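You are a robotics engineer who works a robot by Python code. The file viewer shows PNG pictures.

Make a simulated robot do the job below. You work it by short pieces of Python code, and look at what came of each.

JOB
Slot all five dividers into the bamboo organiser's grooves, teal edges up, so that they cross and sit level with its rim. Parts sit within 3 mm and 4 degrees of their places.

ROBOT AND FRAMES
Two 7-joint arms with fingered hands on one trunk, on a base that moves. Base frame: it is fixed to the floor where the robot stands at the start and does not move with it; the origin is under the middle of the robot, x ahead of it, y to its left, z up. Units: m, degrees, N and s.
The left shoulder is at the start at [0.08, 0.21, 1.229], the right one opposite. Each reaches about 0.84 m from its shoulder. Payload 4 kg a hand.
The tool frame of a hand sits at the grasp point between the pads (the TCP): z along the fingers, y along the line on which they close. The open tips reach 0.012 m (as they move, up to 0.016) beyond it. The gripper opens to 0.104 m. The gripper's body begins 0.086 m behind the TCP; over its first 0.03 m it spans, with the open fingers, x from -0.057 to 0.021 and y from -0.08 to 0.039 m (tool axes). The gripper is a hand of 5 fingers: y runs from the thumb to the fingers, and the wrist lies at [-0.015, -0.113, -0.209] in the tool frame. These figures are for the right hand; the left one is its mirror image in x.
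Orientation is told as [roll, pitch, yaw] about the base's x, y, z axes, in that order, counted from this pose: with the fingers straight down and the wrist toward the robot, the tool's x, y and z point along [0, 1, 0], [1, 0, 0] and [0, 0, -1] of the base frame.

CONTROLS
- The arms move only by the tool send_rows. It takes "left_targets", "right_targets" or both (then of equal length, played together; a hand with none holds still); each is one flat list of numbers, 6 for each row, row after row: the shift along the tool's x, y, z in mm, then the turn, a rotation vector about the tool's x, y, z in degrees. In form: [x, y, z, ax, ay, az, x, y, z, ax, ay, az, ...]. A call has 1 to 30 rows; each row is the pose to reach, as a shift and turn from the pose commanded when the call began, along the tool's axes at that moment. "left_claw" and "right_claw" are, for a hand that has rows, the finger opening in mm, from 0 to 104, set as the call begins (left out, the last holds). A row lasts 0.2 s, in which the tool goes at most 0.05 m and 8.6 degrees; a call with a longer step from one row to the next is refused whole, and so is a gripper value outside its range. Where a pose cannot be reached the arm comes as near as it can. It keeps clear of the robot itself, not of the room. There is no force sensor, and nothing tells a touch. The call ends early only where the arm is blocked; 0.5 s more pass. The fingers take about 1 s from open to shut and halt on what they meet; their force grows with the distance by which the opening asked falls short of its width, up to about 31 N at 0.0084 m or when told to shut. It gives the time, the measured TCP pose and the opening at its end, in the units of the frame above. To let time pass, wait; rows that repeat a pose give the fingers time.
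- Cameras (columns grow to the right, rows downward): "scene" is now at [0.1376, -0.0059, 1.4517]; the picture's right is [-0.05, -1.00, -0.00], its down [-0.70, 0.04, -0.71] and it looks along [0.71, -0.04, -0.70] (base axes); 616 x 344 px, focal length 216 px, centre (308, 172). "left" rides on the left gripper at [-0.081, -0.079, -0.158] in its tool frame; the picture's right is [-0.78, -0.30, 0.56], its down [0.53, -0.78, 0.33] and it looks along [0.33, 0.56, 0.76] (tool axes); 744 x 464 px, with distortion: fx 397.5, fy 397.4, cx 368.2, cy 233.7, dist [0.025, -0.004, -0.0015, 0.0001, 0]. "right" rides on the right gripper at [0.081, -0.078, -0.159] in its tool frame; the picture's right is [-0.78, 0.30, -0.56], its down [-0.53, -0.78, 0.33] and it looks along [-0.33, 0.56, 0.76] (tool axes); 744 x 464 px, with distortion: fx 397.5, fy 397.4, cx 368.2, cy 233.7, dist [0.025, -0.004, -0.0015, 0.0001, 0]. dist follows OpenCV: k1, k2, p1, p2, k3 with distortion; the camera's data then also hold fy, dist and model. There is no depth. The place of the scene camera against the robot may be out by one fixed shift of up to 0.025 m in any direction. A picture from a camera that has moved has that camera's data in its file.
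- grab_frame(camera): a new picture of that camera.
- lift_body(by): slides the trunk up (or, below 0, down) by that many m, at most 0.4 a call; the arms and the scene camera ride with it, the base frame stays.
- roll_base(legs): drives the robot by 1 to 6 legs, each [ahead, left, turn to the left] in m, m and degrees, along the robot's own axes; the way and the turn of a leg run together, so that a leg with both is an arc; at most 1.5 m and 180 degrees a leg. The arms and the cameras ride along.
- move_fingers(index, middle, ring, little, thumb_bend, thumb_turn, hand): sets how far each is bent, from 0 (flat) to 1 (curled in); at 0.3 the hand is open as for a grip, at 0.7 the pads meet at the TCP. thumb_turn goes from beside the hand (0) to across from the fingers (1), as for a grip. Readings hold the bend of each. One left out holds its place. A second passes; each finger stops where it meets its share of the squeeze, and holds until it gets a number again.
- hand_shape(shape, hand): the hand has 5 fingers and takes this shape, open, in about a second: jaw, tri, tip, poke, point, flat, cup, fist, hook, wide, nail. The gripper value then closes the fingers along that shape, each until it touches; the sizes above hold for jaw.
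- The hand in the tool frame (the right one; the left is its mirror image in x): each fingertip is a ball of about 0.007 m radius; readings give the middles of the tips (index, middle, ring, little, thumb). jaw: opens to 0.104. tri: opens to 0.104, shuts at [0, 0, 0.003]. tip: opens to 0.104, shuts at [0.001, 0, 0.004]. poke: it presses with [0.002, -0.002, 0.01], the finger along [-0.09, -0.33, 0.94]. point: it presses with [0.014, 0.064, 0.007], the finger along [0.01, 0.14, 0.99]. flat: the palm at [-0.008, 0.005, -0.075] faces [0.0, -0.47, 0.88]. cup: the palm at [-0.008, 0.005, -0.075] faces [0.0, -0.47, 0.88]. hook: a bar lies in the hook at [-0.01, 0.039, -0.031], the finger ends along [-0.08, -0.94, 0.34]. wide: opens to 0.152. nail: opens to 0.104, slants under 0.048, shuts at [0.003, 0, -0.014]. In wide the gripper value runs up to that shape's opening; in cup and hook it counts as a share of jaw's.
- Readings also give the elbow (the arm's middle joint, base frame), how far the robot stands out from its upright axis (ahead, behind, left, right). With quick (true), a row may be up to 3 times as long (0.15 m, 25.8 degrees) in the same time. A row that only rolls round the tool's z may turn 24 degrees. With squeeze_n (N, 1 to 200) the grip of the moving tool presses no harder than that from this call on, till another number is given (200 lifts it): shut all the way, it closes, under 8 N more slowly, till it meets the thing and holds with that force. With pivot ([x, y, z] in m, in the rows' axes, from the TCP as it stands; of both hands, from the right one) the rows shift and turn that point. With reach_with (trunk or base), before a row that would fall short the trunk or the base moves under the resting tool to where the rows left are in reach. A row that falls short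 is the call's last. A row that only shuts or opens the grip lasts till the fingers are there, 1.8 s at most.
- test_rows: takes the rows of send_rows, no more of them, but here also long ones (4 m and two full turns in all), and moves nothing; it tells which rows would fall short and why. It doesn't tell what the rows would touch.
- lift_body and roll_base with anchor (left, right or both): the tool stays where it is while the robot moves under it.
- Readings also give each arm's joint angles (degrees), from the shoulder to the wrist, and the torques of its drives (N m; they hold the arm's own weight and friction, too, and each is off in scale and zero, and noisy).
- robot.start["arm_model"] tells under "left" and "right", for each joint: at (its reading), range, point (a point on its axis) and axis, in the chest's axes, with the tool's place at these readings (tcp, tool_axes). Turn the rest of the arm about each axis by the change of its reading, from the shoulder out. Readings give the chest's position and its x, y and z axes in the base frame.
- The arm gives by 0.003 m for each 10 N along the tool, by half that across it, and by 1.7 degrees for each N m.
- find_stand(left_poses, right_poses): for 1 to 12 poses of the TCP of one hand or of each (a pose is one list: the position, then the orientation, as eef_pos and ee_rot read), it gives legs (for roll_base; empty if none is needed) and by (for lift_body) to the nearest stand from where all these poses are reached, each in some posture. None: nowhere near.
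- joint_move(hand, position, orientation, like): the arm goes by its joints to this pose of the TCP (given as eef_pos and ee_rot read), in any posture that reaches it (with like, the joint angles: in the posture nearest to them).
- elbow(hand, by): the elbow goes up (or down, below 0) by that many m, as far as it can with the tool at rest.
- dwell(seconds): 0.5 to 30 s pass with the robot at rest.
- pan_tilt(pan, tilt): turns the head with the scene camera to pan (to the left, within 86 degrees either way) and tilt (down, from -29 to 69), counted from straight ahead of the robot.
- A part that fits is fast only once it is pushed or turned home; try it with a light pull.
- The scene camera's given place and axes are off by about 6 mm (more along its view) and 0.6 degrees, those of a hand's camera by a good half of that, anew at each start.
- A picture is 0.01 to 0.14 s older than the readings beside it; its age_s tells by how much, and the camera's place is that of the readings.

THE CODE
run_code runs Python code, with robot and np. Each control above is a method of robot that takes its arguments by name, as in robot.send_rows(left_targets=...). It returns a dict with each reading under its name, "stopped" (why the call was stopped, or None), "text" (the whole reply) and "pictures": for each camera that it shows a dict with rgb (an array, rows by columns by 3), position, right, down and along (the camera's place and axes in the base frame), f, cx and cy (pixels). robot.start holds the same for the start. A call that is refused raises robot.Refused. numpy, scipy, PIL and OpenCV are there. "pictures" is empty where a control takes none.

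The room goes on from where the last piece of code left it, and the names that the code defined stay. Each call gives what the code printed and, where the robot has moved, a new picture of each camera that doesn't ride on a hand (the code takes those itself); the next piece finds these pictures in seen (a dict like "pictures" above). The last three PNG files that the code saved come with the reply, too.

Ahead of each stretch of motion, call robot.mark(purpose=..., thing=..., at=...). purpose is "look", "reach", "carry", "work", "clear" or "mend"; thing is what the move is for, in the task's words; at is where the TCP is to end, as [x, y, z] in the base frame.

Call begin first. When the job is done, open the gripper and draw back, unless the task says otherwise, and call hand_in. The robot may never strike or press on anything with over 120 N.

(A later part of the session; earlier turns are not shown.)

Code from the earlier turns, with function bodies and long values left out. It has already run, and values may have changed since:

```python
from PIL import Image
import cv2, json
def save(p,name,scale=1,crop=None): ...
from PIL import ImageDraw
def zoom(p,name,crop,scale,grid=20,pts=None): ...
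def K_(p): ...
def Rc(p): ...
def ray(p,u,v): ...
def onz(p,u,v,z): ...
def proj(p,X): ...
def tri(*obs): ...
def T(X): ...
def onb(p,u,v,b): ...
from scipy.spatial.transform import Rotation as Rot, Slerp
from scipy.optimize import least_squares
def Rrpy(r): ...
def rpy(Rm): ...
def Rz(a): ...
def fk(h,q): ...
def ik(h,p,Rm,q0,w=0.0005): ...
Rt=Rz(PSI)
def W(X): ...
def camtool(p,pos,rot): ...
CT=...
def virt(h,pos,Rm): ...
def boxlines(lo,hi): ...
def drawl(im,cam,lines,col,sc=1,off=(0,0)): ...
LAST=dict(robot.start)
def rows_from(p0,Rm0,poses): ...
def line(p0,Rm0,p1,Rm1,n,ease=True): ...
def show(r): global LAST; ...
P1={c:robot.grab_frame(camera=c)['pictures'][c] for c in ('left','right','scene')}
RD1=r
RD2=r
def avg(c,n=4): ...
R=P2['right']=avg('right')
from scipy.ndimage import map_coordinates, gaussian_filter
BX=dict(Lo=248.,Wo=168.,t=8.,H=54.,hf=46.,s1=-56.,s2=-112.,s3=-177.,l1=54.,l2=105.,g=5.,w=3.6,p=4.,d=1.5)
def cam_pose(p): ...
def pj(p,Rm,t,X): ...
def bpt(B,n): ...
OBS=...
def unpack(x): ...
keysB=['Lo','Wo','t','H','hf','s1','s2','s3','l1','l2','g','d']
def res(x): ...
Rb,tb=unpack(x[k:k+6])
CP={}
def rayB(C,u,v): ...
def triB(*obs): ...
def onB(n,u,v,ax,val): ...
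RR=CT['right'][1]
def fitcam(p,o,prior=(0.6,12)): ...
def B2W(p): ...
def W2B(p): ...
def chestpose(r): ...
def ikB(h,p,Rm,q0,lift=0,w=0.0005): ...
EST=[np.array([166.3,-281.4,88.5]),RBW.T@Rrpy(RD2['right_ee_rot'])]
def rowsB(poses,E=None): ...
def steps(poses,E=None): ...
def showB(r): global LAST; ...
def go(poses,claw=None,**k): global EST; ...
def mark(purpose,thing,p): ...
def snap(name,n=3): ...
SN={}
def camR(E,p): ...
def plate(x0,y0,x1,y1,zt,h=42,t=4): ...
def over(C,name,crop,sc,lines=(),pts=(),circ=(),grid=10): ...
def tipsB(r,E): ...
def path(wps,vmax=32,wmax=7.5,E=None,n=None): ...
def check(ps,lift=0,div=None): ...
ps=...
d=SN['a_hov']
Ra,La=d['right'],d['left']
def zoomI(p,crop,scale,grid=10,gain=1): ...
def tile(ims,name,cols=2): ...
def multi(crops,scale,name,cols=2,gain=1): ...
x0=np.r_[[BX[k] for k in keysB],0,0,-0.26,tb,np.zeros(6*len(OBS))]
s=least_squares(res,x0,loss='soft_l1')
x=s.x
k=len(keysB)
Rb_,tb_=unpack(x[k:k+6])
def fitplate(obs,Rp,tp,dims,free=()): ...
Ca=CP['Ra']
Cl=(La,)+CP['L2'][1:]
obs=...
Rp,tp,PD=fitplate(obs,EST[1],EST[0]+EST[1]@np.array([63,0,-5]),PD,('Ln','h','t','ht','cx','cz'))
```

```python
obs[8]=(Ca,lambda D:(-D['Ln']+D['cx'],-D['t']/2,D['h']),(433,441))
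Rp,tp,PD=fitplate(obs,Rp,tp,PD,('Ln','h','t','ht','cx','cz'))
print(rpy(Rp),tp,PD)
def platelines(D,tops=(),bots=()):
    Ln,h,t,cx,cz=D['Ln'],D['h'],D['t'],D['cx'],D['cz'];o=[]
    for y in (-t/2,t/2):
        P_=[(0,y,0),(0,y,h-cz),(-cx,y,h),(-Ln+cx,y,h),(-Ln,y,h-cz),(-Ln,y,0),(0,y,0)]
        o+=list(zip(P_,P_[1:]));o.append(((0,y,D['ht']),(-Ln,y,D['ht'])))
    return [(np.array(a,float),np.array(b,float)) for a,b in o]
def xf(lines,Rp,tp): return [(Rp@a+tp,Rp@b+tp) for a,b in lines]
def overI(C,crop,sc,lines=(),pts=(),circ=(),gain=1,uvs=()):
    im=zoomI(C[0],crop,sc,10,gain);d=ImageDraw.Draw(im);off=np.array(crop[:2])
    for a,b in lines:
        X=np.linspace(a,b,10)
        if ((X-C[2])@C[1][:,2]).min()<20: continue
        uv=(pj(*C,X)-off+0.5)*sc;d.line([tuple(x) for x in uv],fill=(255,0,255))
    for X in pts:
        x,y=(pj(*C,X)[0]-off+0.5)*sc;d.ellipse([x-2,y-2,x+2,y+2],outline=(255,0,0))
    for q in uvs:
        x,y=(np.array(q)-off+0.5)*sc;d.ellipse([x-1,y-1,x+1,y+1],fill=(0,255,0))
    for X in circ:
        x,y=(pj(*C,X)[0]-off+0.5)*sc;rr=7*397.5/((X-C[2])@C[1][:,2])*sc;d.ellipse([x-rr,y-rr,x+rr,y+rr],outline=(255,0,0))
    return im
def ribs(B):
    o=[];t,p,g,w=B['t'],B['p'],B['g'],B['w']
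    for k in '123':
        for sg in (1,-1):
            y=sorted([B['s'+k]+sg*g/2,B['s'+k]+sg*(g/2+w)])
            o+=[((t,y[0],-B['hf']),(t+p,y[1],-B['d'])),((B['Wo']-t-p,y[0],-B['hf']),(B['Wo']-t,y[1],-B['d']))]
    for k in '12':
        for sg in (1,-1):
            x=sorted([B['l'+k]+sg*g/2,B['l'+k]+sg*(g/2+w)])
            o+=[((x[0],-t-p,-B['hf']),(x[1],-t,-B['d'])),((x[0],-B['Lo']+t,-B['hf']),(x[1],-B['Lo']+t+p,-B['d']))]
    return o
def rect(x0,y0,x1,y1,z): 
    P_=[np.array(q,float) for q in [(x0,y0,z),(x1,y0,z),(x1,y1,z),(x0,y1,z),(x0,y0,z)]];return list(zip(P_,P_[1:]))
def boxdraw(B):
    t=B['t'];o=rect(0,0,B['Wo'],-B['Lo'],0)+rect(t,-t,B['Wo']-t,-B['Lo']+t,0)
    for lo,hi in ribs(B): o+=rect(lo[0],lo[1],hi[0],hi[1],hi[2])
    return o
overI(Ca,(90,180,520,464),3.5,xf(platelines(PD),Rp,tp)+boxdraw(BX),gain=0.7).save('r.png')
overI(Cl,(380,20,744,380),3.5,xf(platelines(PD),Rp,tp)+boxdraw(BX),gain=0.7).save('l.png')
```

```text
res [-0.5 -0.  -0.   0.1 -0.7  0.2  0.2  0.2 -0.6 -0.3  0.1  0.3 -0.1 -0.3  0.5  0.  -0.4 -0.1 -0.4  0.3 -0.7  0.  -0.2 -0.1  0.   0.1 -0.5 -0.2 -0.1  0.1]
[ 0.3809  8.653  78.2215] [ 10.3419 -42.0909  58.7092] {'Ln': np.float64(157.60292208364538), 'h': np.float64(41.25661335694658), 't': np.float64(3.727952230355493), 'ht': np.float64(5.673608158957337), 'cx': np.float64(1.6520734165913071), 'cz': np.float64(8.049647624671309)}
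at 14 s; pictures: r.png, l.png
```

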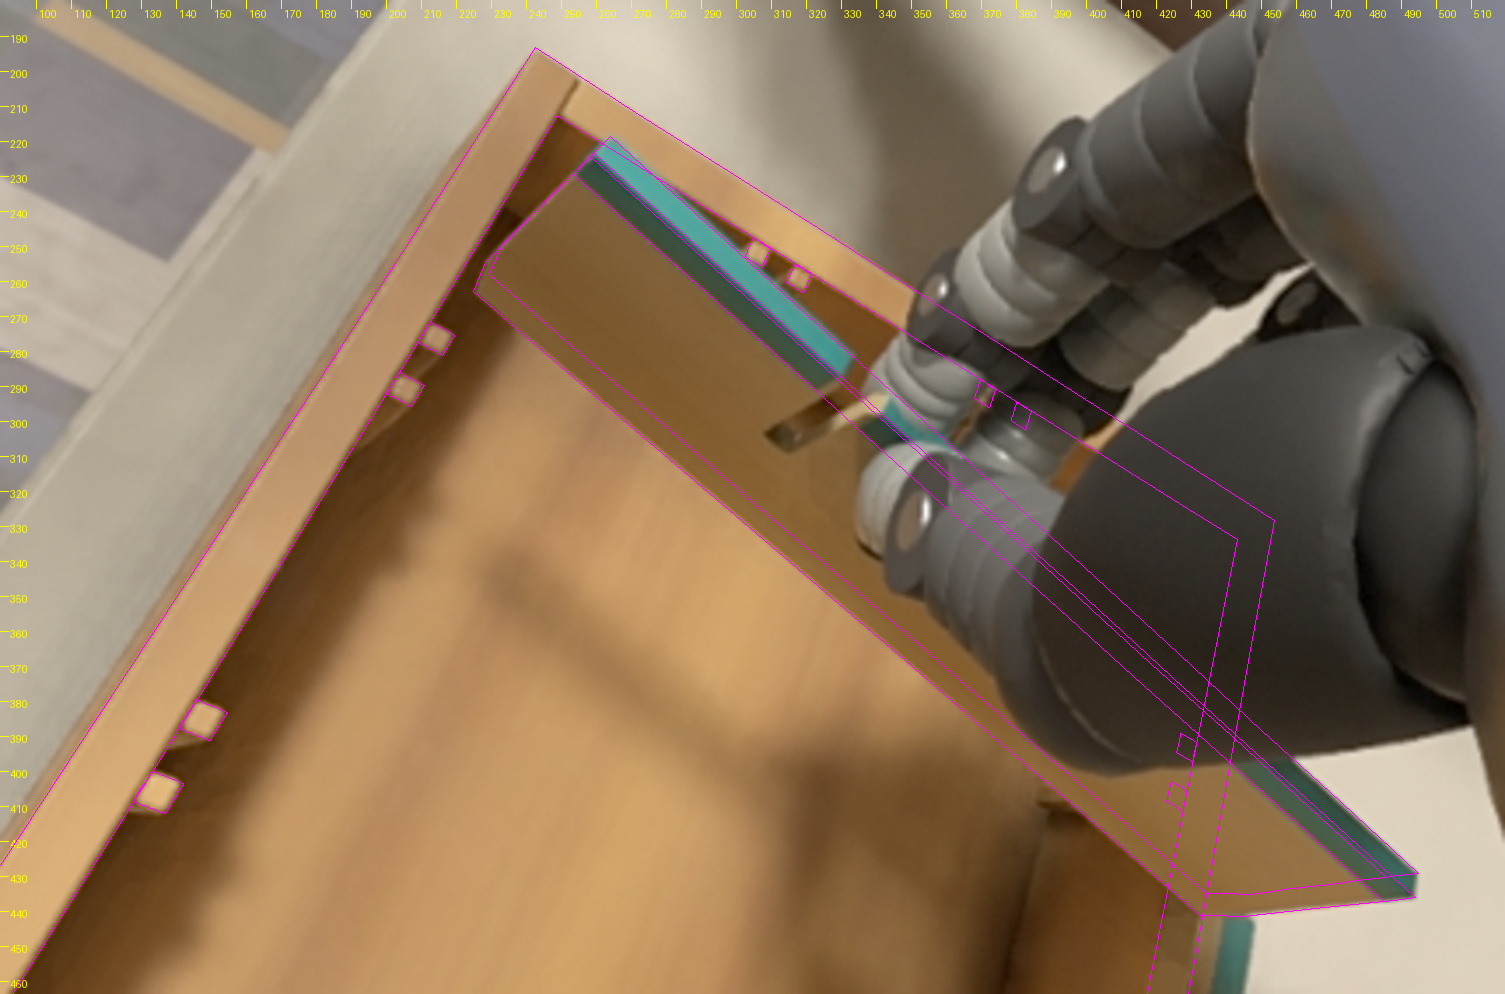

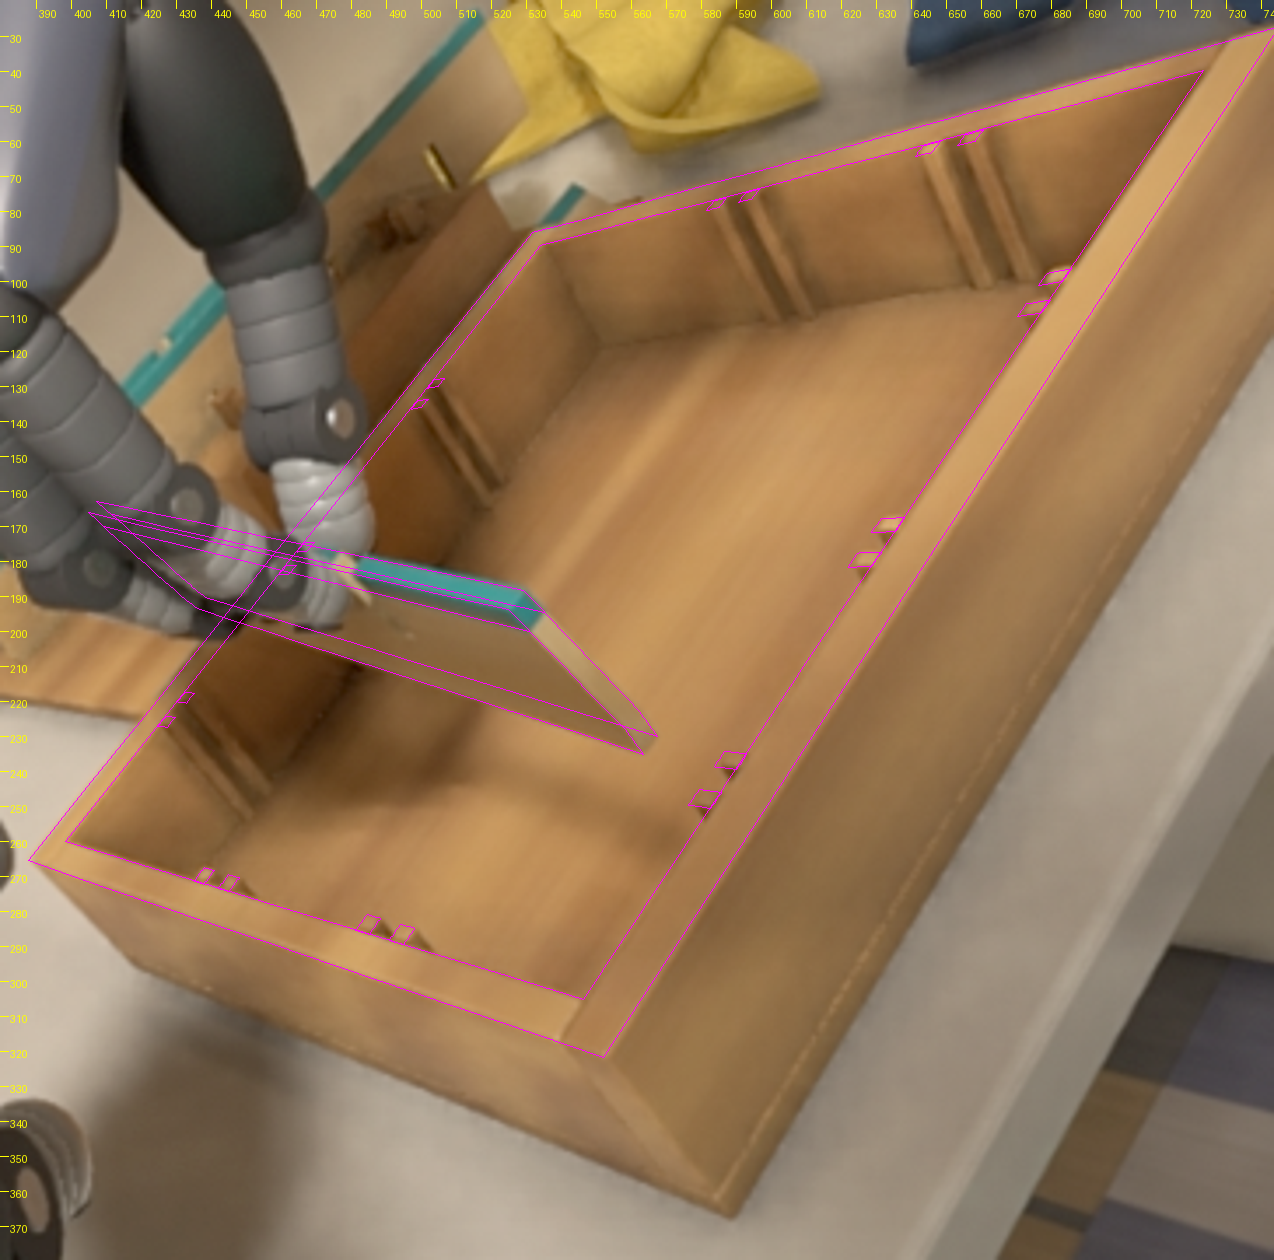

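```python
RDS={'R0':robot.start,'R1':RD1,'R2':RD2,'Ra':SN['a_hov']['rd']}
t0R=np.array([81.3,-78.2,-158.7]);RR0=CT['right'][1]
TIPOBS=[(RD2,0,(358,269)),(RD2,1,(383.6,285.4)),(RD2,4,(337,360))]
def handeye():
    def f(x):
        Rb1,tb1=unpack(x[:6]);dR,dt=unpack(x[6:12]);Rh=dR@RR0;th=t0R+dt;out=[x[:2]/0.1,x[6:9]/0.4,dt/4]
        for n,rd in RDS.items():
            p,Rm,t=CP[n];Rtool=Rt@Rb1@Rm@Rh.T;ptool=Rt@(Rb1@t+tb1)-Rtool@th
            out+=[(ptool-np.array(rd['right_eef_pos'])*1000)/1.2,Rot.from_matrix(Rtool@Rrpy(rd['right_ee_rot']).T).as_rotvec(degrees=True)/0.2]
            R2_=Rc(p)@RR0.T;out+=[(ptool-(p['position']*1000-R2_@t0R))/1.5]
        for rd,i,uv in TIPOBS: out.append((pj(R,Rh,th,np.array(rd['right_fingertips'][i])*1000)[0]-uv)/2.5)
        return np.concatenate(out)
    s=least_squares(f,np.r_[0,0,0,tb,np.zeros(6)]);print(s.x,np.sqrt((s.fun**2).mean()));return s.x
x=handeye();Rb,tb=unpack(x[:6]);RBW=Rt@Rb;RR=unpack(x[6:])[0]@RR0;tR=t0R+x[9:12];print(tR)
def toolfrom(C): Rm=C[1]@RR.T;return [C[2]-Rm@tR,Rm]
E=toolfrom(Ca);print(E[0],rpy(E[1]),W2B(LAST['right_eef_pos']),rpy(RBW.T@Rrpy(LAST['right_ee_rot'])))
G=(E[1].T@Rp,E[1].T@(tp-E[0]));print('grip',Rot.from_matrix(G[0]).as_rotvec(degrees=True),G[1])
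overI(Cl,(400,120,540,240),8,circ=tipsB(LAST,E)).save('l.png')
def toolfor(G,Rp,tp): Rm=Rp@G[0].T;return (np.array(tp,float)-Rm@G[1],Rm)
goal=toolfor(G,Rrpy((0,0,90)),(BX['Wo']/2-PD['Ln']/2,BX['s1'],PD['h']+4));print(goal[0],rpy(goal[1]))
EST=E;ps=line(*EST,*goal,3);print(steps(ps));check(ps)
```

```text
[  -0.0082   -0.0605   -0.1268  524.3449 -118.6999  853.6817   -0.0328   -0.0764    0.359    -1.9856    4.8818    1.4257] 0.528375748216254
[  79.3144  -73.3182 -157.2743]
[ 70.1431 -54.1687  54.3015] [ 0.2481 -0.2527 90.0739] [ 70.2616 -54.1269  54.8364] [ 0.0605 -0.1083 90.2267]
grip [ 8.8089  1.001  11.8811] [59.8038 12.1742 -4.095 ]
[ 70.4326 -55.4883  41.3625] [ -1.9202  -8.6404 102.0498]
(np.float64(5.300101676818598), np.float64(5.962184000219737))
[ 70. -55.  50.] [-0. -3. 94.] q [ -2.  29. -23.  90.  48. -95. -55.] 0.0 wr [  92. -177.  254.] shelf gap 65 
[ 70. -55.  45.] [-1. -6. 98.] q [ -1.  28. -22.  88.  52. -95. -62.] 0.0 wr [ 101. -187.  241.] shelf gap 70 
[ 70. -55.  41.] [ -2.  -9. 102.] q [ -1.  28. -21.  85.  55. -95. -67.] 0.0 wr [ 108. -194.  232.] shelf gap 74
at 14 s; pictures: l.png
```

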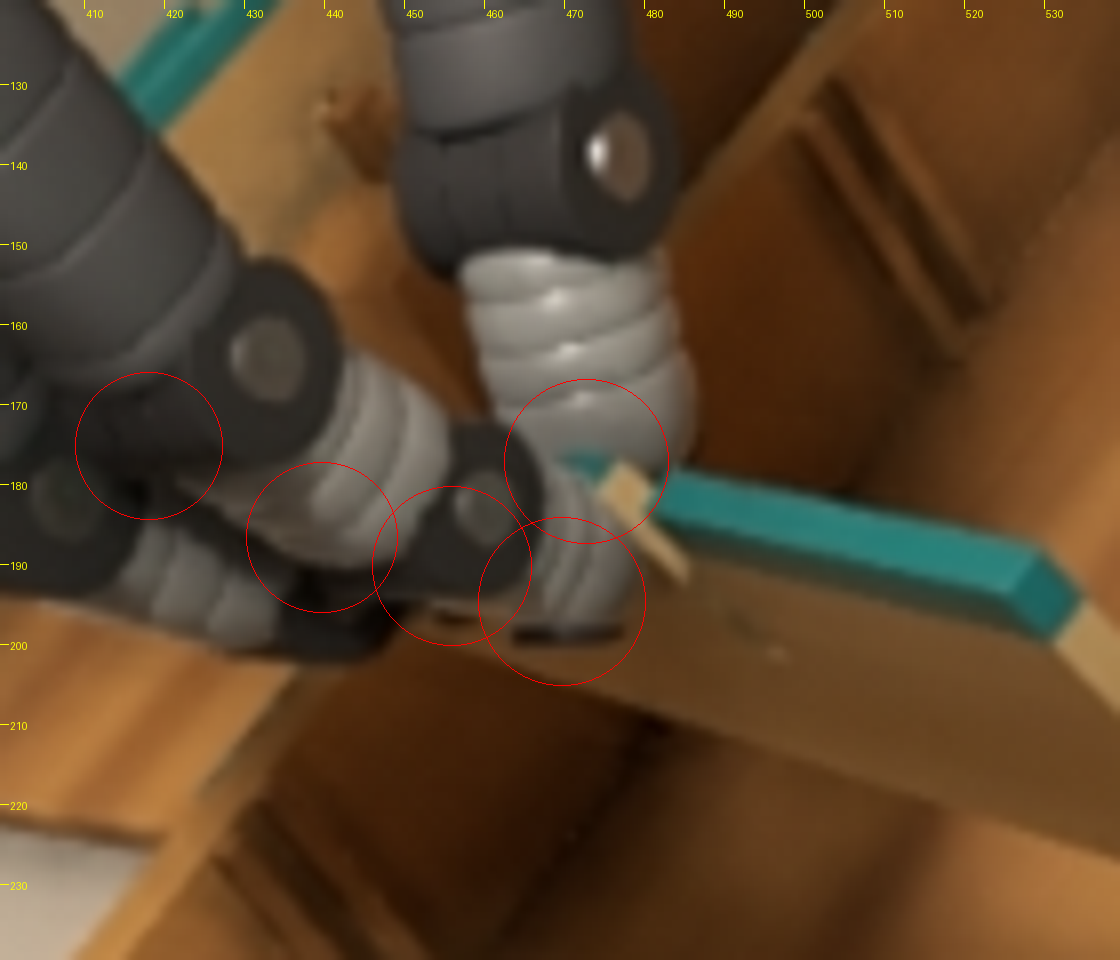

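```python
go(ps)
d=snap('a_low')
# ---- edge fitting tools
def fimg(p):
    if 'g' not in p: p['g']=np.stack([gaussian_filter(p.get('f32',p['rgb'].astype(np.float32))[...,i],0.5) for i in range(3)],-1)
    return p['g']
def solids_box(B):
    t=B['t'];Wo,Lo,H=B['Wo'],B['Lo'],B['H']
    S_=[((0,-Lo,-H),(t,0,0)),((Wo-t,-Lo,-H),(Wo,0,0)),((0,-t,-H),(Wo,0,0)),((0,-Lo,-H),(Wo,-Lo+t,0))]+ribs(B)
    return [(np.eye(3),np.zeros(3),np.array(a,float),np.array(b,float)) for a,b in S_]
def solid_plate(D,Rp,tp,grow=0): return (Rp,tp,np.array([-D['Ln']-grow,-D['t']/2-grow,-grow]),np.array([grow,D['t']/2+grow,D['h']+grow]))
def hidden(X,o,solids,sh=0.35):
    hid=np.zeros(len(X),bool)
    for Rm,t,lo,hi in solids:
        a=(X-t)@Rm;b=(o-t)@Rm;dv=b-a;dv=np.where(np.abs(dv)<1e-9,1e-9,dv)
        t1=(lo+sh-a)/dv;t2=(hi-sh-a)/dv;tn=np.minimum(t1,t2).max(1);tf=np.maximum(t1,t2).min(1)
        hid|=(tf>np.maximum(tn,0))&(tn<1)
    return hid
def handmask(p):
    g=fimg(p);mx=g.max(-1);mn=g.min(-1);r_,g_,b_=g[...,0],g[...,1],g[...,2]
    m=((mx-mn)<0.2*mx+2)&(mx<125)|((b_>r_)&(g_<r_*1.25))
    m=cv2.morphologyEx(m.astype(np.uint8),cv2.MORPH_OPEN,np.ones((5,5),np.uint8))
    m=cv2.morphologyEx(m,cv2.MORPH_CLOSE,np.ones((13,13),np.uint8))
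    return cv2.dilate(m,np.ones((9,9),np.uint8))>0
def box_edges(B):
    t,Wo,Lo,H=B['t'],B['Wo'],B['Lo'],B['H']
    o=rect(0,0,Wo,-Lo,0)+rect(t,-t,Wo-t,-Lo+t,0)+rect(0,0,Wo,-Lo,-H)
    o+=[(np.array([x,y,-1.]),np.array([x,y,-H+1])) for x in (0,Wo) for y in (0,-Lo)]
    for lo,hi in ribs(B): o+=rect(lo[0],lo[1],hi[0],hi[1],hi[2])
    return o
def samples(C,edges,solids,step=4,excl=None):
    out=[];p=C[0]
    if 'mask' not in p: p['mask']=handmask(p)
    for k,(a,b) in enumerate(edges):
        if min((a-C[2])@C[1][:,2],(b-C[2])@C[1][:,2])<30: 
            ln=400
        else:
            uv=pj(*C,np.array([a,b]));ln=min(np.linalg.norm(uv[1]-uv[0]),900)
        if ln<4.5: continue
        n=max(1,int((ln-4)/step));s=(np.arange(n)+0.5)/n;s=0.5+(s-0.5)*(ln-4)/ln
        X=a+(b-a)*s[:,None];ok=((X-C[2])@C[1][:,2])>60
        uv=pj(*C,X);tn=pj(*C,X+(b-a)/np.linalg.norm(b-a)*0.1)-uv;tn/=np.linalg.norm(tn,axis=1)[:,None]+1e-12
        ok&=(uv[:,0]>5)&(uv[:,0]<738)&(uv[:,1]>5)&(uv[:,1]<458)&~hidden(X,C[2],solids)
        for i in np.where(ok)[0]:
            if p['mask'][int(uv[i,1]),int(uv[i,0])]: continue
            if excl is not None and excl(uv[i]): continue
            out.append((k,s[i],uv[i],tn[i]))
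    return out
def detect(p,sm,rng=2.0,thr=5):
    if not sm: return []
    g=fimg(p);uv=np.array([q[2] for q in sm]);tn=np.array([q[3] for q in sm]);nr=np.c_[-tn[:,1],tn[:,0]]
    ds=np.arange(-rng-0.75,rng+0.76,0.25)
    Q=uv[:,None,None]+nr[:,None,None]*ds[None,:,None,None]+tn[:,None,None]*np.array([-1.2,0,1.2])[None,None,:,None]
    prof=np.stack([map_coordinates(g[...,c],[Q[...,1],Q[...,0]],order=3,mode='nearest').mean(2) for c in range(3)],-1)
    gr=np.linalg.norm(prof[:,4:]-prof[:,:-4],axis=-1);dd=ds[2:-2];out=[]
    for i,q in enumerate(sm):
        G_=gr[i];c=[j for j in range(1,len(G_)-1) if G_[j]>=G_[j-1] and G_[j]>G_[j+1] and G_[j]>thr]
        if not c: continue
        j=max(c,key=lambda j:G_[j]*np.exp(-(dd[j]/rng)**2));den=G_[j-1]-2*G_[j]+G_[j+1]
        off=dd[j]+0.25*0.5*(G_[j-1]-G_[j+1])/den
        out.append((q[0],q[1],uv[i]+nr[i]*off,nr[i],min(1,G_[j]/25)))
    return out
def eres(C,edges,det):
    if not det: return np.zeros(0)
    A=np.array([e[0] for e in edges]);B_=np.array([e[1] for e in edges])
    k=np.array([q[0] for q in det]);s=np.array([q[1] for q in det]);X=A[k]+(B_[k]-A[k])*s[:,None]
    return ((pj(*C,X)-np.array([q[2] for q in det]))*np.array([q[3] for q in det])).sum(1)*np.array([q[4] for q in det])
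def plate_edges(D):
    Ln,h,t,cx,cz,ht=D['Ln'],D['h'],D['t'],D['cx'],D['cz'],D['ht'];o=[]
    def segs(ns,g=4.5):
        xs=[0]+[v for n in sorted(ns) for v in (n-g,n+g)]+[Ln];return [(xs[i],xs[i+1]) for i in range(0,len(xs),2)]
    for y in (-t/2,t/2):
        for a,b in segs(D.get('tops',())): o+=[((-a,y,0),(-b,y,0)),((-a,y,ht),(-b,y,ht))]
        for a,b in segs(D.get('bots',())): o.append(((-max(a,cx),y,h),(-min(b,Ln-cx),y,h)))
        o+=[((0,y,0),(0,y,h-cz)),((-Ln,y,0),(-Ln,y,h-cz))]
    o+=[((0,-t/2,0),(0,t/2,0)),((-Ln,-t/2,0),(-Ln,t/2,0))]
    return [(np.array(a,float),np.array(b,float)) for a,b in o]
PD.update(tops=(45.2,96.9),bots=())
Ra2,La2=d['right'],d['left']
Cr=camR(EST,Ra2);Cl=(La2,)+CP['L2'][1:]
Rp2,tp2=EST[1]@G[0],EST[0]+EST[1]@G[1]
overI(Cr,(90,150,520,464),3.5,xf(plate_edges(PD),Rp2,tp2)+boxdraw(BX),gain=0.7).save('r.png')
overI(Cl,(380,100,660,340),5,xf(plate_edges(PD),Rp2,tp2)+boxdraw(BX),gain=0.7).save('l.png')
tile([Image.fromarray(np.where(handmask(p)[...,None],p['rgb']//2+np.array([100,0,0],np.uint8),p['rgb'])) for p in (Ra2,La2)],'m.png')
```

```text
t 15.1 stopped None chest [0.2511, -0.1234, 1.2287]
 tcp [ 70.5 -57.2  41.4] [ -2.04  -8.42 101.92] gap 0.0001 q [-0.3, 27.9, -21.5, 86.5, 54.5, -95.7, -66.9] elb [-139. -307.  100.]
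 tips [[5.5, 7.7, 4.3], [-9.5, 5.9, 4.3], [-28.4, 3.0, 1.3], [-41.8, 4.1, -12.1], [1.0, -5.0, 0.4]] [0.7, 0.7, 0.71, 0.71, 0.69, 1.0] tq [0.5, 13.85, 1.03, 3.56, 1.11, 0.41, -0.06]
 est [ 70.4 -55.5  41.4] [ -1.92  -8.64 102.05]
at 15 s; pictures: scene, r.png, l.png, m.png
```

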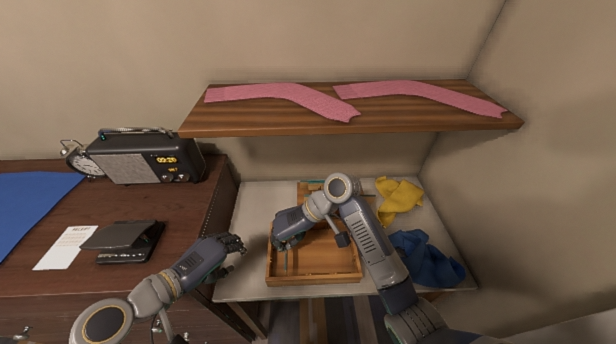

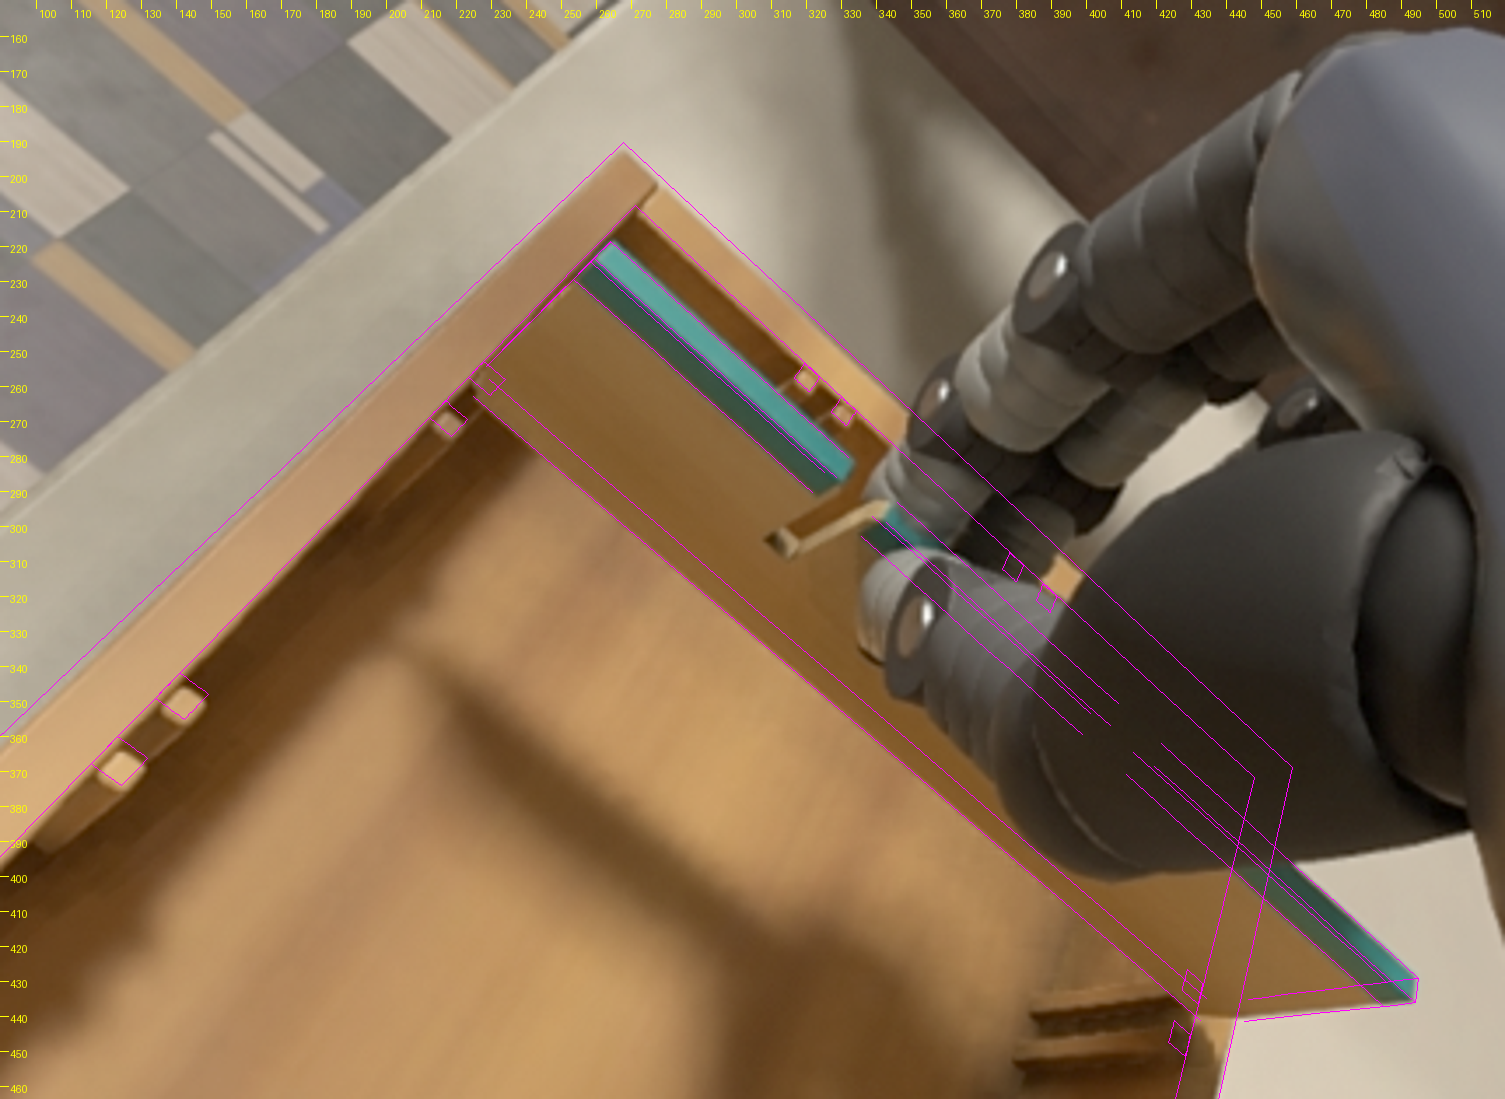

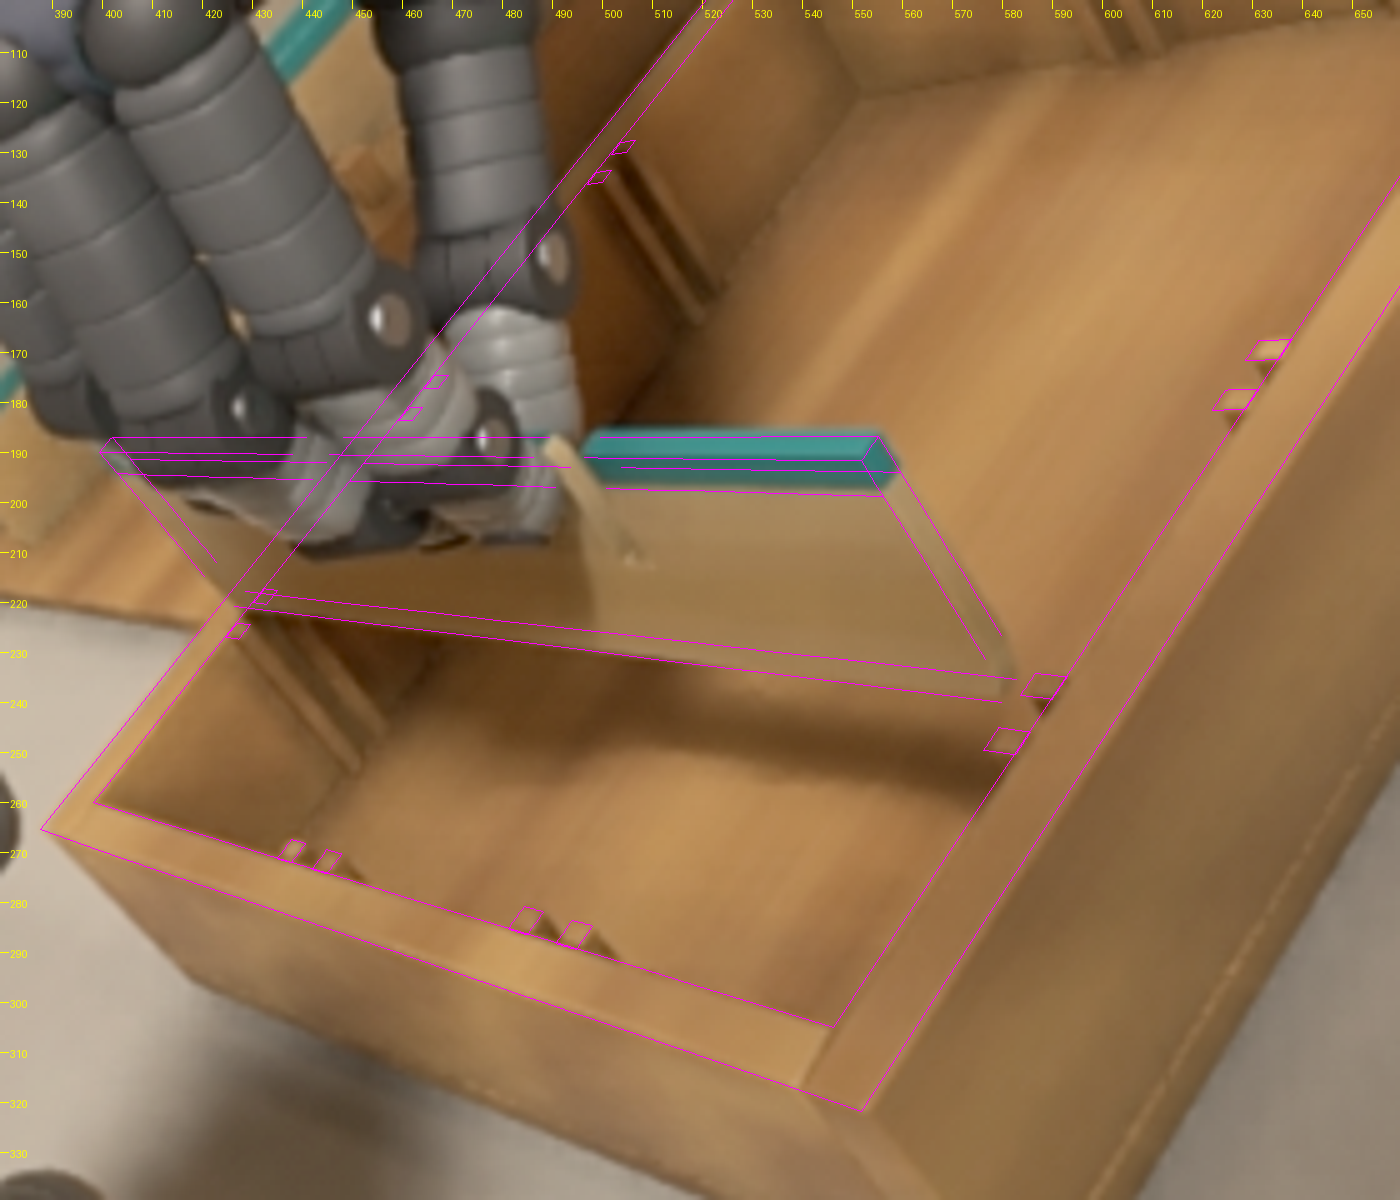

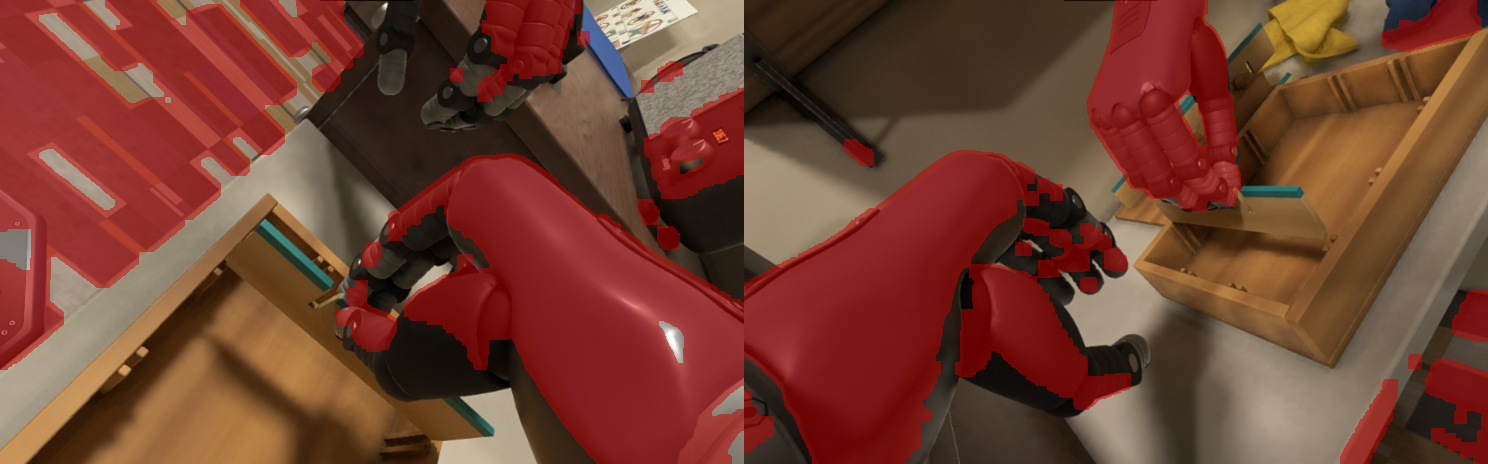

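```python
OWN=np.zeros((464,744),np.uint8)
cv2.fillPoly(OWN,[np.array([(329,300),(336,278),(346,248),(376,222),(380,205),(400,185),(460,150),(744,150),(744,464),(530,464),(508,395),(460,402),(412,408),(380,397),(366,376),(338,352),(328,335)])],1)
def setmask(p,own=False,openh=False):
    m=handmask(p)
    if own: m=m|(OWN>0)
    if openh:
        o=np.zeros((464,744),np.uint8);cv2.fillPoly(o,[np.array([(312,340),(335,250),(380,185),(460,150),(744,150),(744,464),(300,464)])],1);m=m|(o>0)
    p['mask']=m
CP['Ra2']=Cr
for n in ('R0','R1','R2'): setmask(CP[n][0],openh=True)
for n in ('Ra','Ra2'): setmask(CP[n][0],own=True)
OCC={'Ra':[solid_plate(PD,Rp,tp,1.5)],'Ra2':[solid_plate(PD,Rp2,tp2,1.5)]}
keysE=['Lo','Wo','t','H','s1','s2','s3','l1','l2','g','w','p','d']
names=['L0','R0','R1','L2','R2','Ra','Ra2']
def mv(C,x): dR,dt=unpack(x);return (C[0],dR@C[1],C[2]+dt)
Lo0=BX['Lo']
for it,rng in enumerate((3,2,1.5)):
    ed=box_edges(BX);DET={n:detect(CP[n][0],samples(CP[n],ed,solids_box(BX)+OCC.get(n,[])),rng) for n in names}
    def f(x):
        B=dict(BX);B.update(zip(keysE,x));ed=box_edges(B);k=len(keysE);out=[[(B['Lo']-Lo0)*30]]
        for i,n in enumerate(names):
            xi=x[k+6*i:k+6*i+6];C=mv(CP[n],xi);out+=[eres(C,ed,DET[n])/0.35,xi[:3]/0.5,xi[3:]/3]
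            if n in OBS:
                o={m:v for m,v in OBS[n][1].items() if m[-1] in '+-'};out.append(((pj(*C,np.array([bpt(B,m) for m in o]))-np.array(list(o.values())))/0.2).ravel())
        return np.concatenate(out)
    s=least_squares(f,np.r_[[BX[k] for k in keysE],np.zeros(6*len(names))],loss='soft_l1');k=len(keysE)
    BX.update(zip(keysE,s.x))
    for i,n in enumerate(names): CP[n]=mv(CP[n],s.x[k+6*i:k+6*i+6])
    print({k:round(float(v),2) for k,v in BX.items()})
ed=box_edges(BX)
for n in names: print(n,len(DET[n]),np.median(np.abs(eres(CP[n],ed,DET[n]))).round(2),CP[n][2])
overI(CP['Ra2'],(90,150,520,464),3.5,boxdraw(BX),gain=0.7,uvs=[q[2] for q in DET['Ra2']]).save('r.png')
overI(CP['L2'],(380,20,744,380),4,boxdraw(BX),uvs=[q[2] for q in DET['L2']]).save('l.png')
```

```text
{'Lo': 255.89, 'Wo': 176.38, 't': 8.55, 'H': 48.59, 'hf': 40.02, 's1': -56.58, 's2': -114.14, 's3': -181.62, 'l1': 54.48, 'l2': 106.02, 'g': 5.4, 'w': 3.5, 'p': 4.3, 'd': -0.08}
{'Lo': 255.89, 'Wo': 176.37, 't': 8.52, 'H': 48.58, 'hf': 40.02, 's1': -56.57, 's2': -114.15, 's3': -181.6, 'l1': 54.48, 'l2': 106.04, 'g': 5.4, 'w': 3.51, 'p': 4.33, 'd': -0.13}
{'Lo': 255.89, 'Wo': 176.32, 't': 8.51, 'H': 48.61, 'hf': 40.02, 's1': -56.53, 's2': -114.12, 's3': -181.56, 'l1': 54.45, 'l2': 105.98, 'g': 5.4, 'w': 3.51, 'p': 4.33, 'd': -0.16}
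L0 462 0.09 [-113.8301   40.0832  342.8132]
R0 345 0.09 [-164.5135 -203.7744  354.7454]
R1 368 0.1 [-167.9527 -158.6116  250.0403]
L2 608 0.15 [-139.6615   79.4988  185.5988]
R2 303 0.08 [  94.3175 -200.015   250.2725]
Ra 421 0.17 [ -10.0238 -127.1213  212.3588]
Ra2 325 0.18 [   5.7826 -166.387   182.9322]
at 15 s; pictures: r.png, l.png
```

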